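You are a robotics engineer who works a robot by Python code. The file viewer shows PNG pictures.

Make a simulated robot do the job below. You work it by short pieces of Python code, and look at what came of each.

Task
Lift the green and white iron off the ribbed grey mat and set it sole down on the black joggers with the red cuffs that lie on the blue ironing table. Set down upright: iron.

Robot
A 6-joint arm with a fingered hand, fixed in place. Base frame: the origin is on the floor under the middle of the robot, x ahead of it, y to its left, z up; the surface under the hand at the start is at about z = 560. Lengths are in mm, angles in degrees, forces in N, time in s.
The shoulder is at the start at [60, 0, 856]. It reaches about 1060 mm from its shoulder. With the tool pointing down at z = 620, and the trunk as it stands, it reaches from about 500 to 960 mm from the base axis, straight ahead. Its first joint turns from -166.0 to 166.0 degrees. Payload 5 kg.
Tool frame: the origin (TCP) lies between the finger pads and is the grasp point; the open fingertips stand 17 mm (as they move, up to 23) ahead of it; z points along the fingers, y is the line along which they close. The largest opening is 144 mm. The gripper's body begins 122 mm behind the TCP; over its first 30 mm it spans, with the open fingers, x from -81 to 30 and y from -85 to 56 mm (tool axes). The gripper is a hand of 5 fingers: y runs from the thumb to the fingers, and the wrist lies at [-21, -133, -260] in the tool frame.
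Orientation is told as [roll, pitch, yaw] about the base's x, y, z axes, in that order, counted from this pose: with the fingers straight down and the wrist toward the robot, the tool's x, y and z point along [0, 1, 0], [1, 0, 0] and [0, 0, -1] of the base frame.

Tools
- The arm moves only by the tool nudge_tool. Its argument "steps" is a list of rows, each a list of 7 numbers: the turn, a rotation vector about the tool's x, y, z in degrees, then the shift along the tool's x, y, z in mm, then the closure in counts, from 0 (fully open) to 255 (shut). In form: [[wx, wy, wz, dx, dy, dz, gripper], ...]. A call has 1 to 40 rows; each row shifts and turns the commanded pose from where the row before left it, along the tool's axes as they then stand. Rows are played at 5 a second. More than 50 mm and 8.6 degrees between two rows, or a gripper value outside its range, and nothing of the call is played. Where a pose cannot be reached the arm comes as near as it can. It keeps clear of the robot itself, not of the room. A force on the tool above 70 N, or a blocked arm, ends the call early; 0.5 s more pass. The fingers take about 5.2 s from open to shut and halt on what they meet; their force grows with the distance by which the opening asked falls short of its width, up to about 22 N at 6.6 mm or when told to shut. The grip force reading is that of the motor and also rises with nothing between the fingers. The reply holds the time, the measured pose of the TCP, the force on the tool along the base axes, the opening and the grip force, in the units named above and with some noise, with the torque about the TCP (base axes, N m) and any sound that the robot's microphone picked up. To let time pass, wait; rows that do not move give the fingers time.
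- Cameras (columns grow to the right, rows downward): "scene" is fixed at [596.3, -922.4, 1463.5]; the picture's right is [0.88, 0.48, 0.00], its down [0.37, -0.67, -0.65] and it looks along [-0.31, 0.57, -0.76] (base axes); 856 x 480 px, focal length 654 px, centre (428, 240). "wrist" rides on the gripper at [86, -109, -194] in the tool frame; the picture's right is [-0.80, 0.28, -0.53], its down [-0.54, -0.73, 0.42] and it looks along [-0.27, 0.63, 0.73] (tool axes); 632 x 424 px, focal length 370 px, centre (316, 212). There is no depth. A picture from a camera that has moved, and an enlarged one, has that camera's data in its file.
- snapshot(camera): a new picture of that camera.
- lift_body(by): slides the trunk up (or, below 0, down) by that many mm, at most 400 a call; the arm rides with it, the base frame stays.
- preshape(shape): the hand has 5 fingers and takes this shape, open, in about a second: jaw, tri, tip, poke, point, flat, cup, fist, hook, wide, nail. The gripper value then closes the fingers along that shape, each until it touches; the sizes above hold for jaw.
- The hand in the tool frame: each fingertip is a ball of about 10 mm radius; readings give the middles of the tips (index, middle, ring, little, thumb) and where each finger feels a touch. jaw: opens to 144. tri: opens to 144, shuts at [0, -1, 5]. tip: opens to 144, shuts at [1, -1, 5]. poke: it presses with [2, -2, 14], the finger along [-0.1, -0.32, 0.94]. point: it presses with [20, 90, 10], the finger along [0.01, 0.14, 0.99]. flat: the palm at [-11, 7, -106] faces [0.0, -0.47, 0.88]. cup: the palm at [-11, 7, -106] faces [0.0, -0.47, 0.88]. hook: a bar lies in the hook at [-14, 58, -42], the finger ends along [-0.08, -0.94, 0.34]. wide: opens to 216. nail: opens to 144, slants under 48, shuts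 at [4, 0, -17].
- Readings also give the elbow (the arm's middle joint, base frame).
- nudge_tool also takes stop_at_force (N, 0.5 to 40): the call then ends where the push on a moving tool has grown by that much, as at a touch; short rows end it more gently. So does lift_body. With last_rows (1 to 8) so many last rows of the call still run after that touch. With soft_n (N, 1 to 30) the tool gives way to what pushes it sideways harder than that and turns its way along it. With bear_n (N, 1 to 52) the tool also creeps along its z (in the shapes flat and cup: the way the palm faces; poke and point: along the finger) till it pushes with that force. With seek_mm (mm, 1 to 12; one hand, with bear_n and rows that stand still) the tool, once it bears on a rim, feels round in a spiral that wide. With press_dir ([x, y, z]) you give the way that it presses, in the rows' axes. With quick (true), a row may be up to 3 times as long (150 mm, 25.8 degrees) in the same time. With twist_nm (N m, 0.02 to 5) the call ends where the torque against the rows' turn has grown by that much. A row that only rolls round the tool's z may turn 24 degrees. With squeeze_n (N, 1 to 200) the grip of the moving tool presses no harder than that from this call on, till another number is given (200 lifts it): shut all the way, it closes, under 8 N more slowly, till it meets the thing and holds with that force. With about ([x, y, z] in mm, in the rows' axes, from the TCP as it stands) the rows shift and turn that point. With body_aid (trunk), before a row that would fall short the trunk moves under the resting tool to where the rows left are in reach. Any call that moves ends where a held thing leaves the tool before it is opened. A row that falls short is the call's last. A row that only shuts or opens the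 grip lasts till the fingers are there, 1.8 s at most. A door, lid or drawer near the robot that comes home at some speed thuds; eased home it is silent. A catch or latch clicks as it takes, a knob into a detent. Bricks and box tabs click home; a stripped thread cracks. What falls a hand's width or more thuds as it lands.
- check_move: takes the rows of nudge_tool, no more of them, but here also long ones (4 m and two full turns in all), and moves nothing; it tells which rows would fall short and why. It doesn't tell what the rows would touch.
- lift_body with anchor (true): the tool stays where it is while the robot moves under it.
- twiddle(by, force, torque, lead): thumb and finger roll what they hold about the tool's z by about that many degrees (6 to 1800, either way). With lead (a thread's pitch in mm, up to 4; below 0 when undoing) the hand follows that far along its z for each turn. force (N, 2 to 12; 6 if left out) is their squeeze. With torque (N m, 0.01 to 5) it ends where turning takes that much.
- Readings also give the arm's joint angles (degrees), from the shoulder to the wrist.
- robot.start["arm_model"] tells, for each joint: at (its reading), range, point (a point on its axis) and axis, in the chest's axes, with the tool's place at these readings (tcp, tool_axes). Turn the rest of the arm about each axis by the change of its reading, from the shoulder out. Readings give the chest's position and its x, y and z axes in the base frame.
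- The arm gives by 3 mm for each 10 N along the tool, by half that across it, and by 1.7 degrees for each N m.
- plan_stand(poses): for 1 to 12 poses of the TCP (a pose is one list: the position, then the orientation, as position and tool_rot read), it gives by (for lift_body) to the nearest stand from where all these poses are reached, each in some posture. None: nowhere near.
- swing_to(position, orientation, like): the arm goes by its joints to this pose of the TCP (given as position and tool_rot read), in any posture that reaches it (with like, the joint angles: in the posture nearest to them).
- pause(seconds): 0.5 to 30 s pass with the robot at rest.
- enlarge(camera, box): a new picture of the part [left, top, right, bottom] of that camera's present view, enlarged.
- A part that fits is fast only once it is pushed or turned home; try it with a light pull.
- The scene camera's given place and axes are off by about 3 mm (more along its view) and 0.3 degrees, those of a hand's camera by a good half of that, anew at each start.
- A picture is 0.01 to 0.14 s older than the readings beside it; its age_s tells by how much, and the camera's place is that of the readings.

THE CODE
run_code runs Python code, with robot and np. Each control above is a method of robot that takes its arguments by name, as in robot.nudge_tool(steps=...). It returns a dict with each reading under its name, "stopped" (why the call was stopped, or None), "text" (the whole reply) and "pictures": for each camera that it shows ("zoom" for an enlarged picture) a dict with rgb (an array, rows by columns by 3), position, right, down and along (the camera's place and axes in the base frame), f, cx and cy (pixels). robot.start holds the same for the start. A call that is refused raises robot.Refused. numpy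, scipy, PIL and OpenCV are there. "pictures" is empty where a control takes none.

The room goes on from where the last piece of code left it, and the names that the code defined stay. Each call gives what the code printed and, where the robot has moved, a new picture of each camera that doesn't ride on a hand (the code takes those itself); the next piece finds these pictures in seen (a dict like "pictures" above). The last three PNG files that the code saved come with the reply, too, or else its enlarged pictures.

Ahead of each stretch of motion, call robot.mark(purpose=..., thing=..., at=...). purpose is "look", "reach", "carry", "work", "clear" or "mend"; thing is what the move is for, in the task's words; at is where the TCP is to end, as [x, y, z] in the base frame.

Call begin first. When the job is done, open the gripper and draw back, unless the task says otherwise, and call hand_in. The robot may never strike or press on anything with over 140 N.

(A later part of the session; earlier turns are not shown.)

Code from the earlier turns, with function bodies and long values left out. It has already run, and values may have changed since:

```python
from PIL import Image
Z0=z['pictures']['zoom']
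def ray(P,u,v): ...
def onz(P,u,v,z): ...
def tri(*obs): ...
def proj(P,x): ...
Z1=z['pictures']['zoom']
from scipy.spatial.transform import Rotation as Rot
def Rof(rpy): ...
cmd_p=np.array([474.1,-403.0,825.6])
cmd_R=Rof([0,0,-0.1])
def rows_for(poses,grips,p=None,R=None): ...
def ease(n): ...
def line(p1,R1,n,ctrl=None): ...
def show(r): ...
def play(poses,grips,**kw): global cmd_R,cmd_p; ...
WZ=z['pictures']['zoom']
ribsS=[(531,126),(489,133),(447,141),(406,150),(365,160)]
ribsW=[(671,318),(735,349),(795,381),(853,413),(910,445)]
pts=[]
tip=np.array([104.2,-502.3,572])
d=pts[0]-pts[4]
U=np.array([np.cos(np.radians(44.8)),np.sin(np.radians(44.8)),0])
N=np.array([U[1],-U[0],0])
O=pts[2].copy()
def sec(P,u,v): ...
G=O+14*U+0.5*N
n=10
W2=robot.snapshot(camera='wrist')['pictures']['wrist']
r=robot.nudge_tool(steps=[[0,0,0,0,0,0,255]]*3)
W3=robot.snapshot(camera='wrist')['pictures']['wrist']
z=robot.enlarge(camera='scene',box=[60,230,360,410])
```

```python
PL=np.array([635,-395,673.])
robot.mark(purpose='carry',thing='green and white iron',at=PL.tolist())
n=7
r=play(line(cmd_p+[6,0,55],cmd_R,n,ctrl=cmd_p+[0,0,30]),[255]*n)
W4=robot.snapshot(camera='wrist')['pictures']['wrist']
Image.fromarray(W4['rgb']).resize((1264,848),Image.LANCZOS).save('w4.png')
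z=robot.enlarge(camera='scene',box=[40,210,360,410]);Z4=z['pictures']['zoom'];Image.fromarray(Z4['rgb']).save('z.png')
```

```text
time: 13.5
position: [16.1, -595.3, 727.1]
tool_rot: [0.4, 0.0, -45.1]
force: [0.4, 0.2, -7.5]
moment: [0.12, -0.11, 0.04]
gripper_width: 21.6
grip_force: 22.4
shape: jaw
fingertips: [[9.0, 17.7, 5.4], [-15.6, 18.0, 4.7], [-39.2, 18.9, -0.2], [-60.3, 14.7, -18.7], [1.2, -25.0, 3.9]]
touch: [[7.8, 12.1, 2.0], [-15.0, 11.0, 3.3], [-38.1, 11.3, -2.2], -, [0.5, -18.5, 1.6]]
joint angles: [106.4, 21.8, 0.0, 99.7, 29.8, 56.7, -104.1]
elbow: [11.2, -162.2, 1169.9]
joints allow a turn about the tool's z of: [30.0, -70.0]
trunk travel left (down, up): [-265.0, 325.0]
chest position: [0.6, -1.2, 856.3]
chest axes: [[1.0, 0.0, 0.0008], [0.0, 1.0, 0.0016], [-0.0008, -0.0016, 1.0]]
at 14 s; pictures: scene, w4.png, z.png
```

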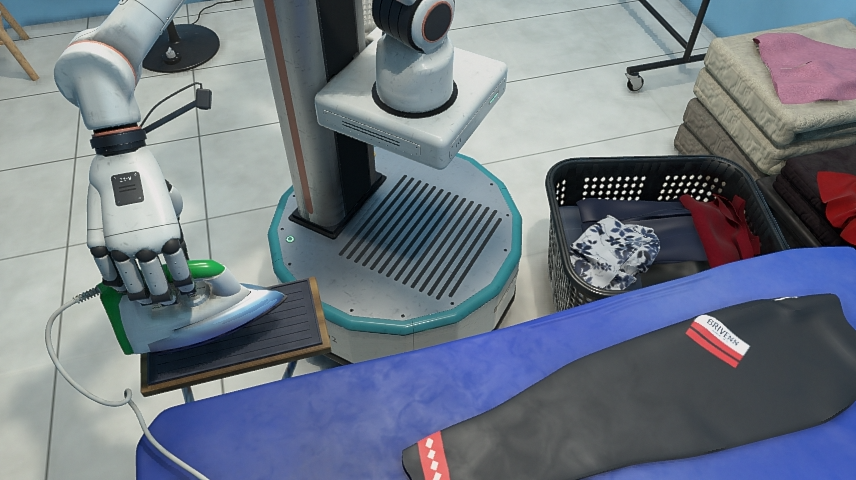

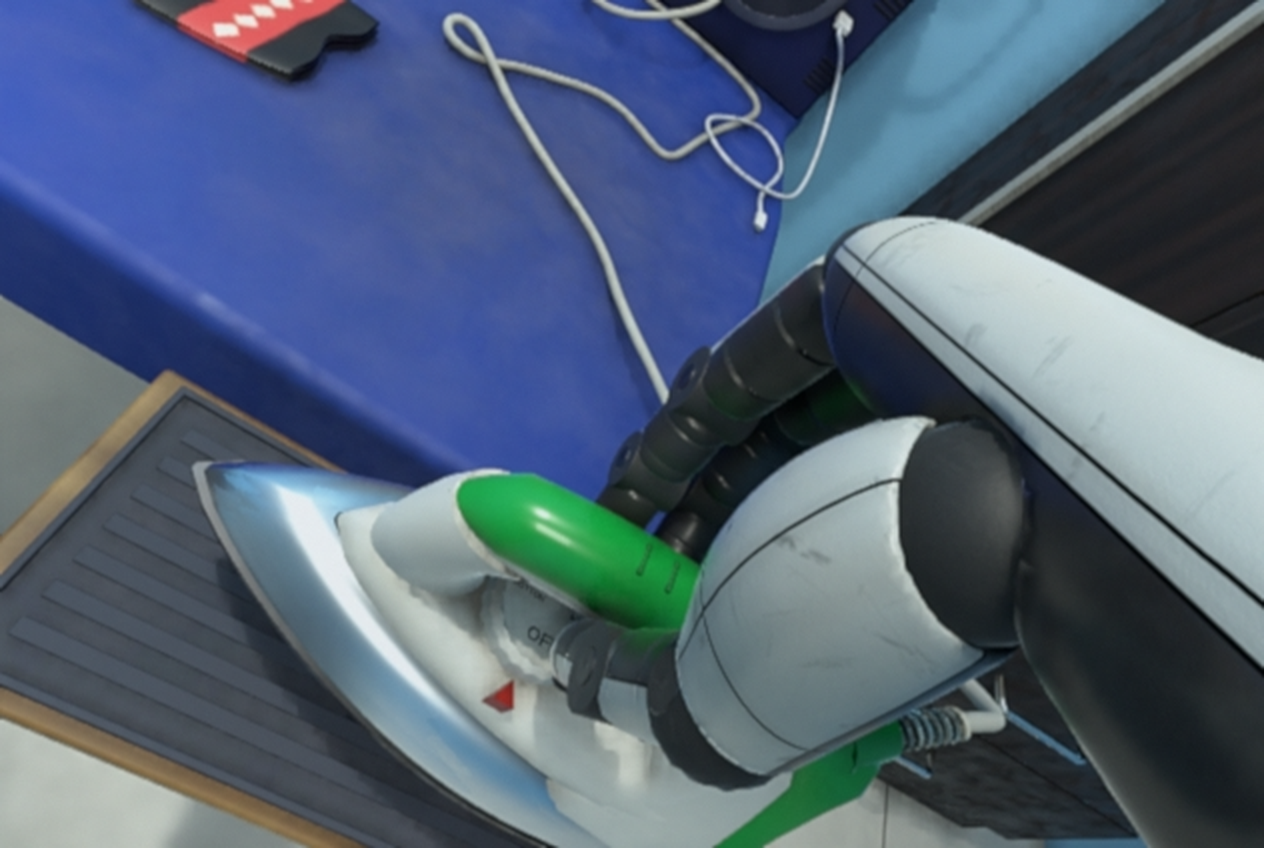

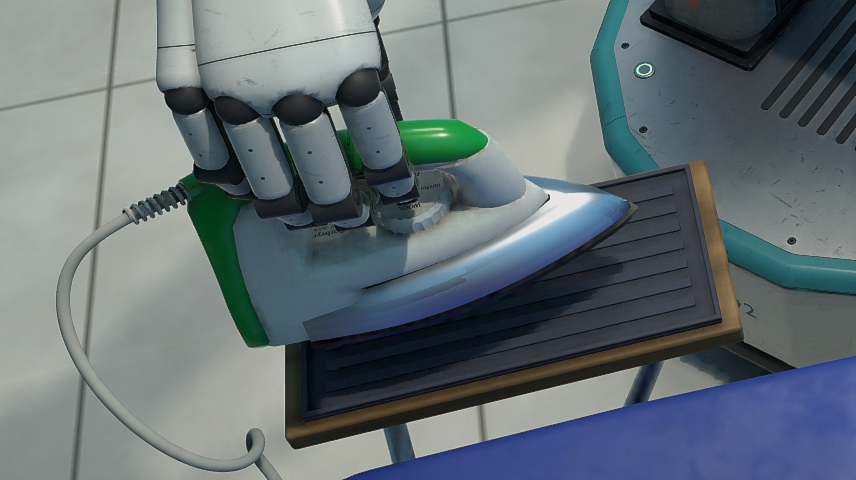

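```python
t,e=tri((Z4,637,207),(W4,192/2,464/2));print('tip',t,e,t-np.array(r['position']), 'before',tip-np.array([10.7,-595.4,670.3]))
print('tip before',tri((Z0,692,190),(W3,190/2,481/2)))
g,e=tri((Z4,487,140),(W4,459/2,490/2));print('greenfront',g,e,g-np.array(r['position']),'before',np.array([51.8,-552.5,666.6])-np.array([10.7,-595.4,670.3]))
c1,e=tri((Z4,128,215),(W4,968/2,722/2));c0,e0=tri((Z0,91,216),(W3,977/2,711/2));print('cordend',c1-np.array(r['position']),e,c0-np.array([10.7,-595.4,670.3]),e0)
for a,b in ((tip,c0),(t,c1)):
    d=a-b;print(np.degrees(np.arctan2(d[1],d[0])),np.degrees(np.arcsin(d[2]/np.linalg.norm(d))))
```

```text
tip [ 116.7 -505.1  631.8] [np.float64(0.8), np.float64(0.8)] [100.6  90.2 -95.3] before [ 93.5  93.1 -98.3]
tip before (array([ 103.2, -502.1,  570.7]), [np.float64(0.1), np.float64(0.1)])
greenfront [  60.3 -555.7  723.6] [np.float64(0.7), np.float64(0.7)] [44.2 39.6 -3.5] before [41.1 42.9 -3.7]
cordend [ -84.3 -108.3   16.4] [np.float64(1.7), np.float64(1.7)] [ -82.8 -110.7   19.9] [np.float64(2.5), np.float64(2.5)]
49.13810406541293 -23.683823798050877
47.03154935820951 -22.37985106080711
at 14 s; pictures: none, as the robot has not moved
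```

```python
def bez(P1,P2,P3,R1,n):
    P=[cmd_p,np.array(P1,float),np.array(P2,float),np.array(P3,float)]
    t=np.linspace(0,1,500)[:,None];C=(1-t)**3*P[0]+3*t*(1-t)**2*P[1]+3*t*t*(1-t)*P[2]+t**3*P[3]
    L=np.r_[0,np.cumsum(np.linalg.norm(np.diff(C,axis=0),axis=1))];w=Rot.from_matrix(cmd_R.T@R1).as_rotvec()
    return [(np.array([np.interp(s*L[-1],L,C[:,k]) for k in range(3)]),cmd_R@Rot.from_rotvec(w*s).as_matrix()) for s in ease(n)]
RP=Rot.from_rotvec(-N*np.radians(1.3)).as_matrix()@Rof([0,0,-42])
poses=bez([90,-592,790],[620,-402,815],[635,-395,695],RP,26)
c=robot.check_move(steps=rows_for(poses,[255]*26));print(c['text'])
if c['text'].startswith('every row'):
    r=play(poses,[255]*26)
    W5=robot.snapshot(camera='wrist')['pictures']['wrist']
    Image.fromarray(W5['rgb']).resize((1264,848),Image.LANCZOS).save('w5.png')
    z=robot.enlarge(camera='scene',box=[390,220,856,480]);Z5=z['pictures']['zoom'];Image.fromarray(Z5['rgb']).save('z.png')
```

```text
every row is in reach
fingertips at the last pose, as now bent (base frame): [[653.0, -400.0, 690.0], [637.0, -418.0, 690.0], [623.0, -435.0, 696.0], [606.0, -448.0, 714.0], [617.0, -376.0, 691.0]]
time: 19.8
position: [635.1, -393.8, 695.1]
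tool_rot: [-1.1, 0.1, -41.9]
force: [-0.9, -0.6, -7.9]
moment: [0.04, 0.04, -0.1]
gripper_width: 19.7
grip_force: 21.6
shape: jaw
fingertips: [[9.6, 18.0, 6.1], [-15.6, 18.0, 4.7], [-39.2, 18.9, -0.2], [-60.3, 14.7, -18.7], [0.2, -25.7, 4.2]]
touch: [[8.9, 12.5, 3.0], [-14.6, 10.8, 1.9], [-37.8, 11.0, -1.0], -, [0.4, -18.0, 0.5]]
joint angles: [34.3, 27.4, 0.0, 96.1, -21.8, 23.8, 14.2]
elbow: [222.9, -109.9, 1151.6]
joints allow a turn about the tool's z of: [0.0, 0.0]
trunk travel left (down, up): [-265.0, 325.0]
chest position: [1.2, -0.3, 856.0]
chest axes: [[1.0, 0.0, -0.0014], [0.0, 1.0, 0.0009], [0.0014, -0.0009, 1.0]]
at 20 s; pictures: scene, w5.png, z.png
```

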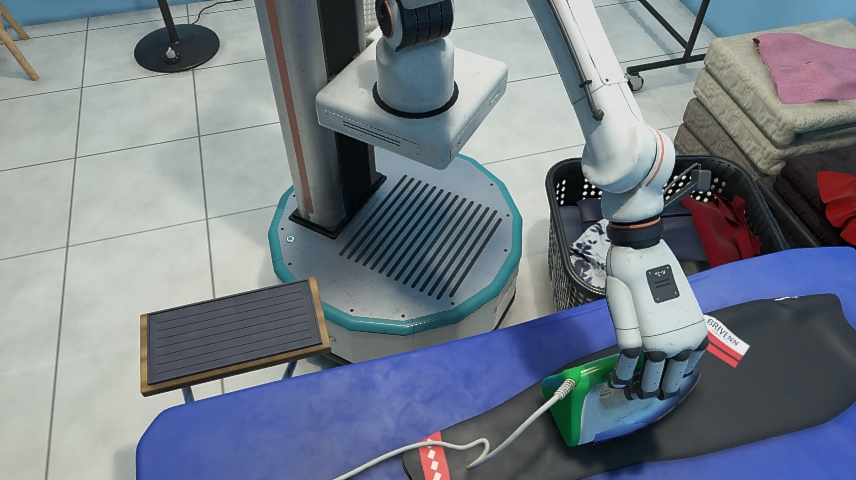

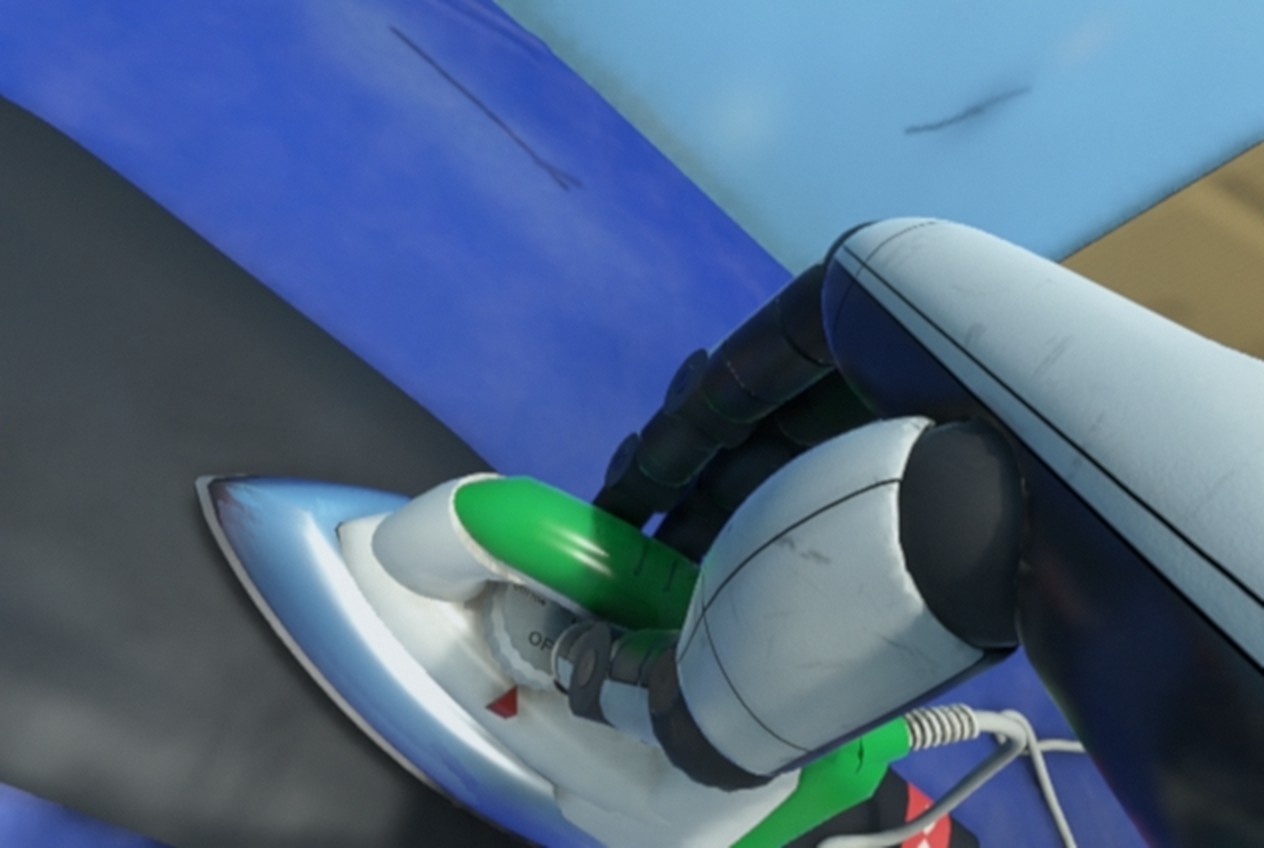

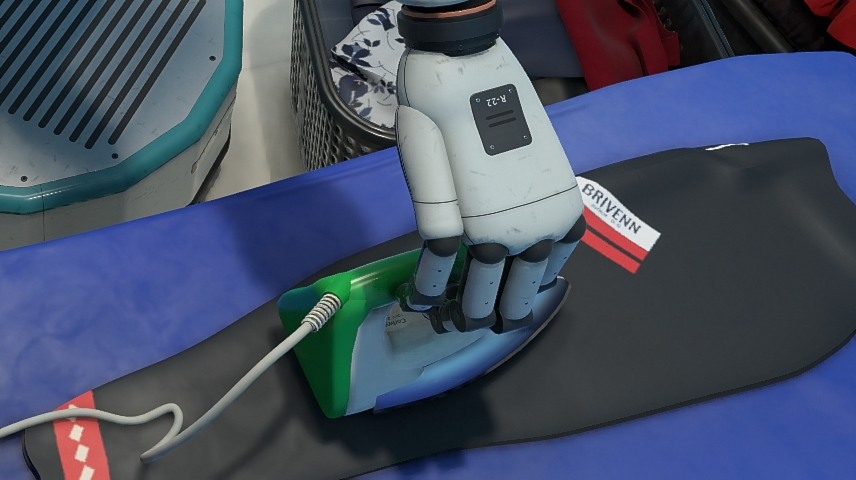

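```python
RL=Rof([0,0,-42.5]);w=Rot.from_matrix(cmd_R.T@RL).as_rotvec()
zs=[692,688,684,681,678.5,676.5,674.5,673,671.5,670,668.5,667,665.5,664,662.5,661]
poses=[(np.array([635,-395,z_]),cmd_R@Rot.from_rotvec(w*min(1,(i+1)/4)).as_matrix()) for i,z_ in enumerate(zs)]
r=play(poses,[255]*len(zs),stop_at_force=7)
W6=robot.snapshot(camera='wrist')['pictures']['wrist']
Image.fromarray(W6['rgb']).resize((1264,848),Image.LANCZOS).save('w6.png')
z=robot.enlarge(camera='scene',box=[480,310,780,480]);Z6=z['pictures']['zoom'];Image.fromarray(Z6['rgb']).save('z.png')
```

```text
time: 23.0
position: [633.3, -393.6, 672.0]
tool_rot: [0.1, -0.1, -42.1]
force: [0.5, 1.4, -3.7]
moment: [-0.05, 0.05, -0.03]
gripper_width: 19.8
grip_force: 22.2
shape: jaw
fingertips: [[9.6, 18.0, 6.1], [-15.6, 18.0, 4.7], [-39.2, 18.9, -0.2], [-60.3, 14.7, -18.7], [0.2, -25.7, 4.2]]
touch: [[8.9, 11.1, 2.6], [-15.7, 10.9, 2.1], [-38.6, 11.1, -1.1], [-59.9, 7.5, -13.3], [-0.1, -18.0, 1.4]]
joint angles: [34.7, 29.1, 0.0, 97.3, -20.1, 19.9, 15.4]
elbow: [227.6, -117.6, 1146.3]
joints allow a turn about the tool's z of: [0.0, 0.0]
trunk travel left (down, up): [-265.0, 325.0]
chest position: [1.1, -0.2, 856.0]
chest axes: [[1.0, 0.0, -0.0013], [0.0, 1.0, 0.0007], [0.0013, -0.0007, 1.0]]
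stopped in row 13: the force on the tool changed by as much as was asked; the commanded pose now lies on the row's line, as far along as the tool got
at 23 s; pictures: scene, w6.png, z.png
```

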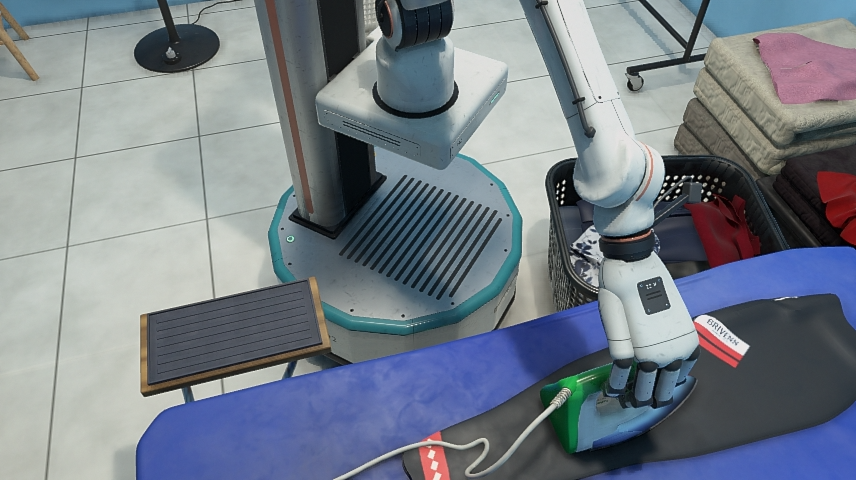

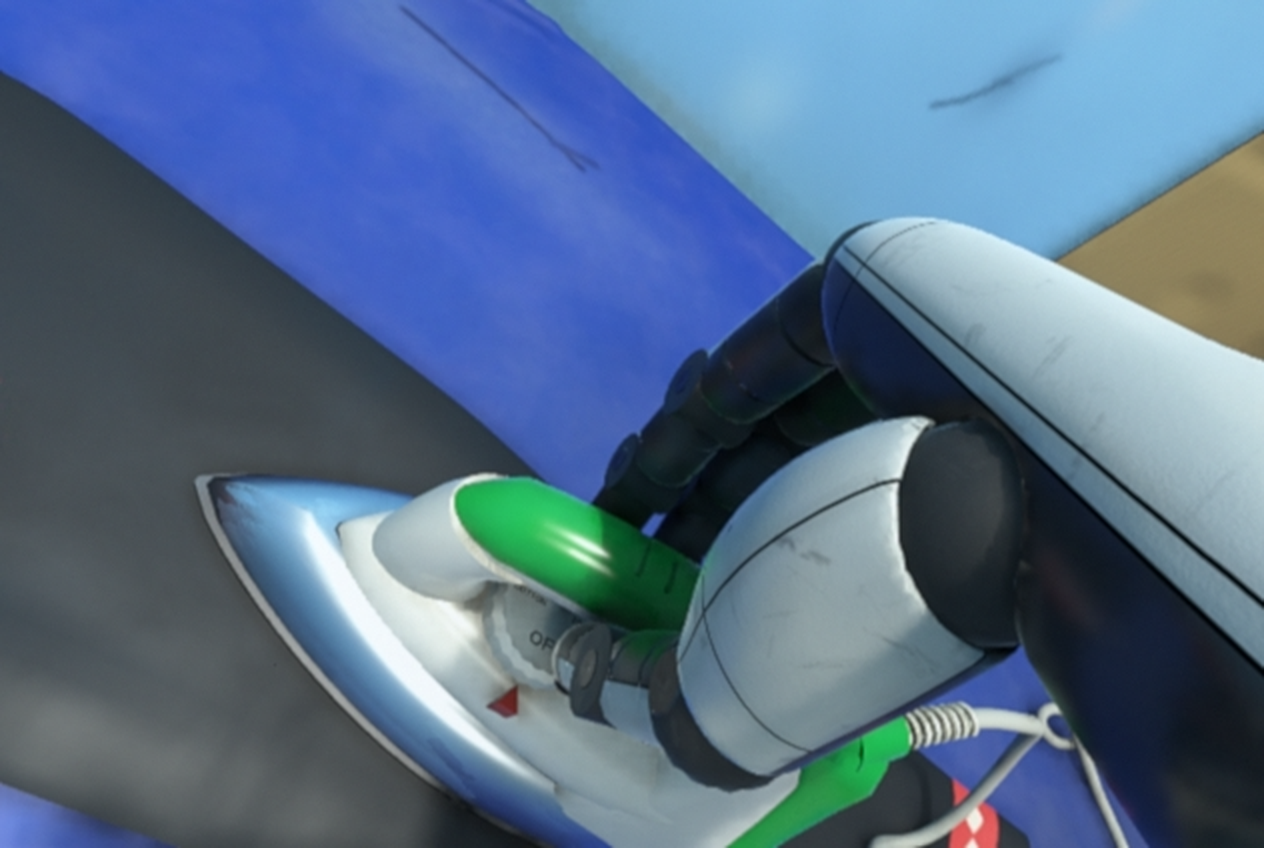

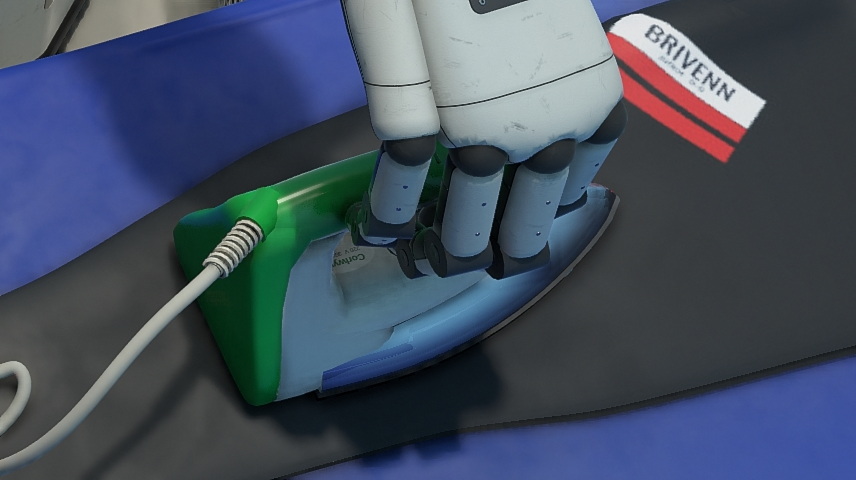

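```python
robot.mark(purpose='clear',thing='green and white iron',at=[633,-394,811])
r=robot.nudge_tool(steps=[[0,0,0,0,0,1,225],[0,0,0,0,0,0,130]]);show(r)
if r['gripper_width']>60 and r['stopped'] is None:
    cmd_p=cmd_p-[0,0,1]
    r=play(line(cmd_p+[0,0,140],cmd_R,10),np.linspace(117,0,10))
W7=robot.snapshot(camera='wrist')['pictures']['wrist']
Image.fromarray(W7['rgb']).resize((1264,848),Image.LANCZOS).save('w7.png')
z=robot.enlarge(camera='scene',box=[480,310,780,480]);Z7=z['pictures']['zoom'];Image.fromarray(Z7['rgb']).save('z.png')
```

```text
time: 24.9
position: [634.1, -392.1, 670.0]
tool_rot: [0.1, 0.1, -42.6]
force: [-1.3, 0.7, 0.3]
moment: [-0.04, -0.01, 0.03]
gripper_width: 69.4
grip_force: 0.1
shape: jaw
fingertips: [[9.7, 45.0, 6.4], [-16.3, 45.5, 6.1], [-39.6, 45.3, -0.1], [-60.0, 49.1, -17.6], [0.5, -47.1, 4.1]]
joint angles: [34.6, 29.2, 0.0, 97.5, -21.3, 19.7, 17.2]
elbow: [230.4, -116.8, 1145.6]
joints allow a turn about the tool's z of: [0.0, 0.0]
trunk travel left (down, up): [-265.0, 325.0]
chest position: [0.9, -0.2, 856.1]
chest axes: [[1.0, 0.0, -0.0011], [0.0, 1.0, 0.0007], [0.0011, -0.0007, 1.0]]
time: 27.9
position: [633.6, -394.2, 808.9]
tool_rot: [0.1, 0.1, -42.6]
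force: [-1.1, -0.5, 0.1]
moment: [0.0, 0.01, 0.01]
gripper_width: 135.8
grip_force: 0.1
shape: jaw
fingertips: [[9.0, 81.8, 3.9], [-16.4, 81.3, 5.3], [-39.1, 83.5, 0.9], [-61.2, 78.4, -26.1], [-0.3, -82.8, 3.1]]
joint angles: [34.7, 20.5, 0.0, 89.3, -18.5, 39.0, 3.3]
elbow: [191.7, -90.0, 1173.9]
joints allow a turn about the tool's z of: [100.0, -100.0]
trunk travel left (down, up): [-265.0, 325.0]
chest position: [0.9, -0.1, 856.1]
chest axes: [[1.0, 0.0, -0.001], [0.0, 1.0, 0.0006], [0.001, -0.0006, 1.0]]
at 29 s; pictures: scene, w7.png, z.png
```

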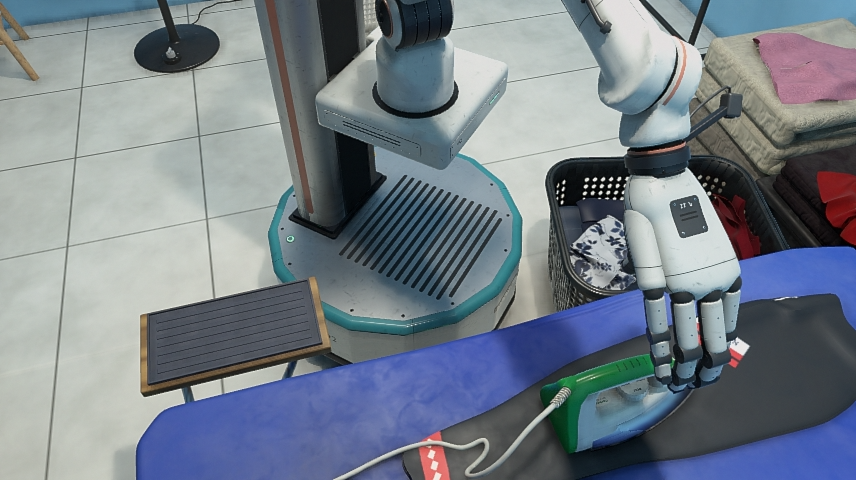

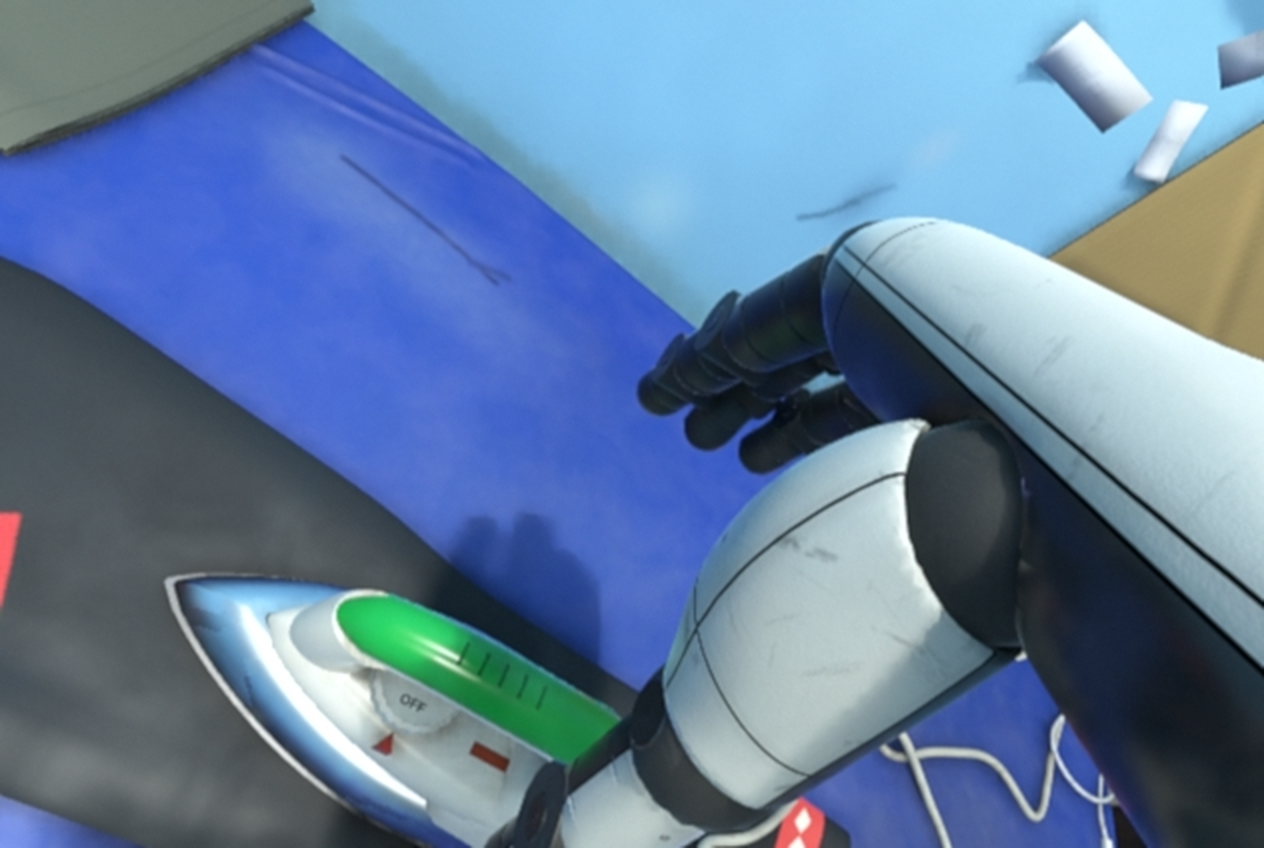

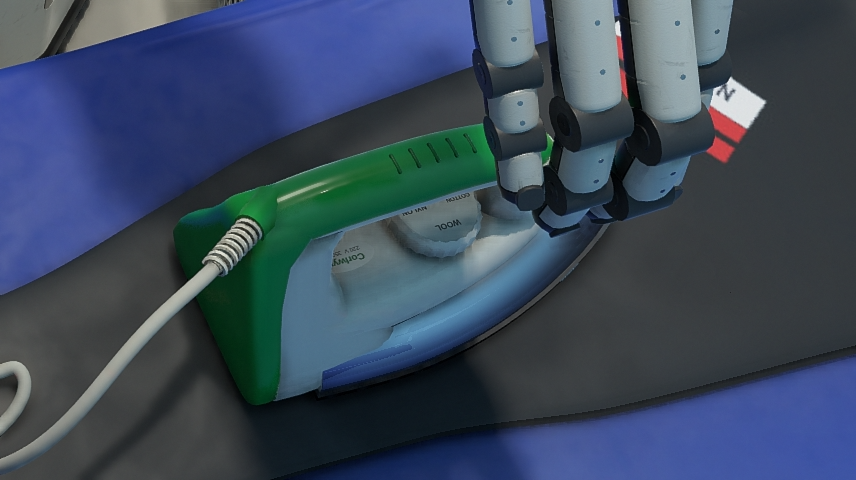

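Request:
hand_in()

```text
Handed in.
```

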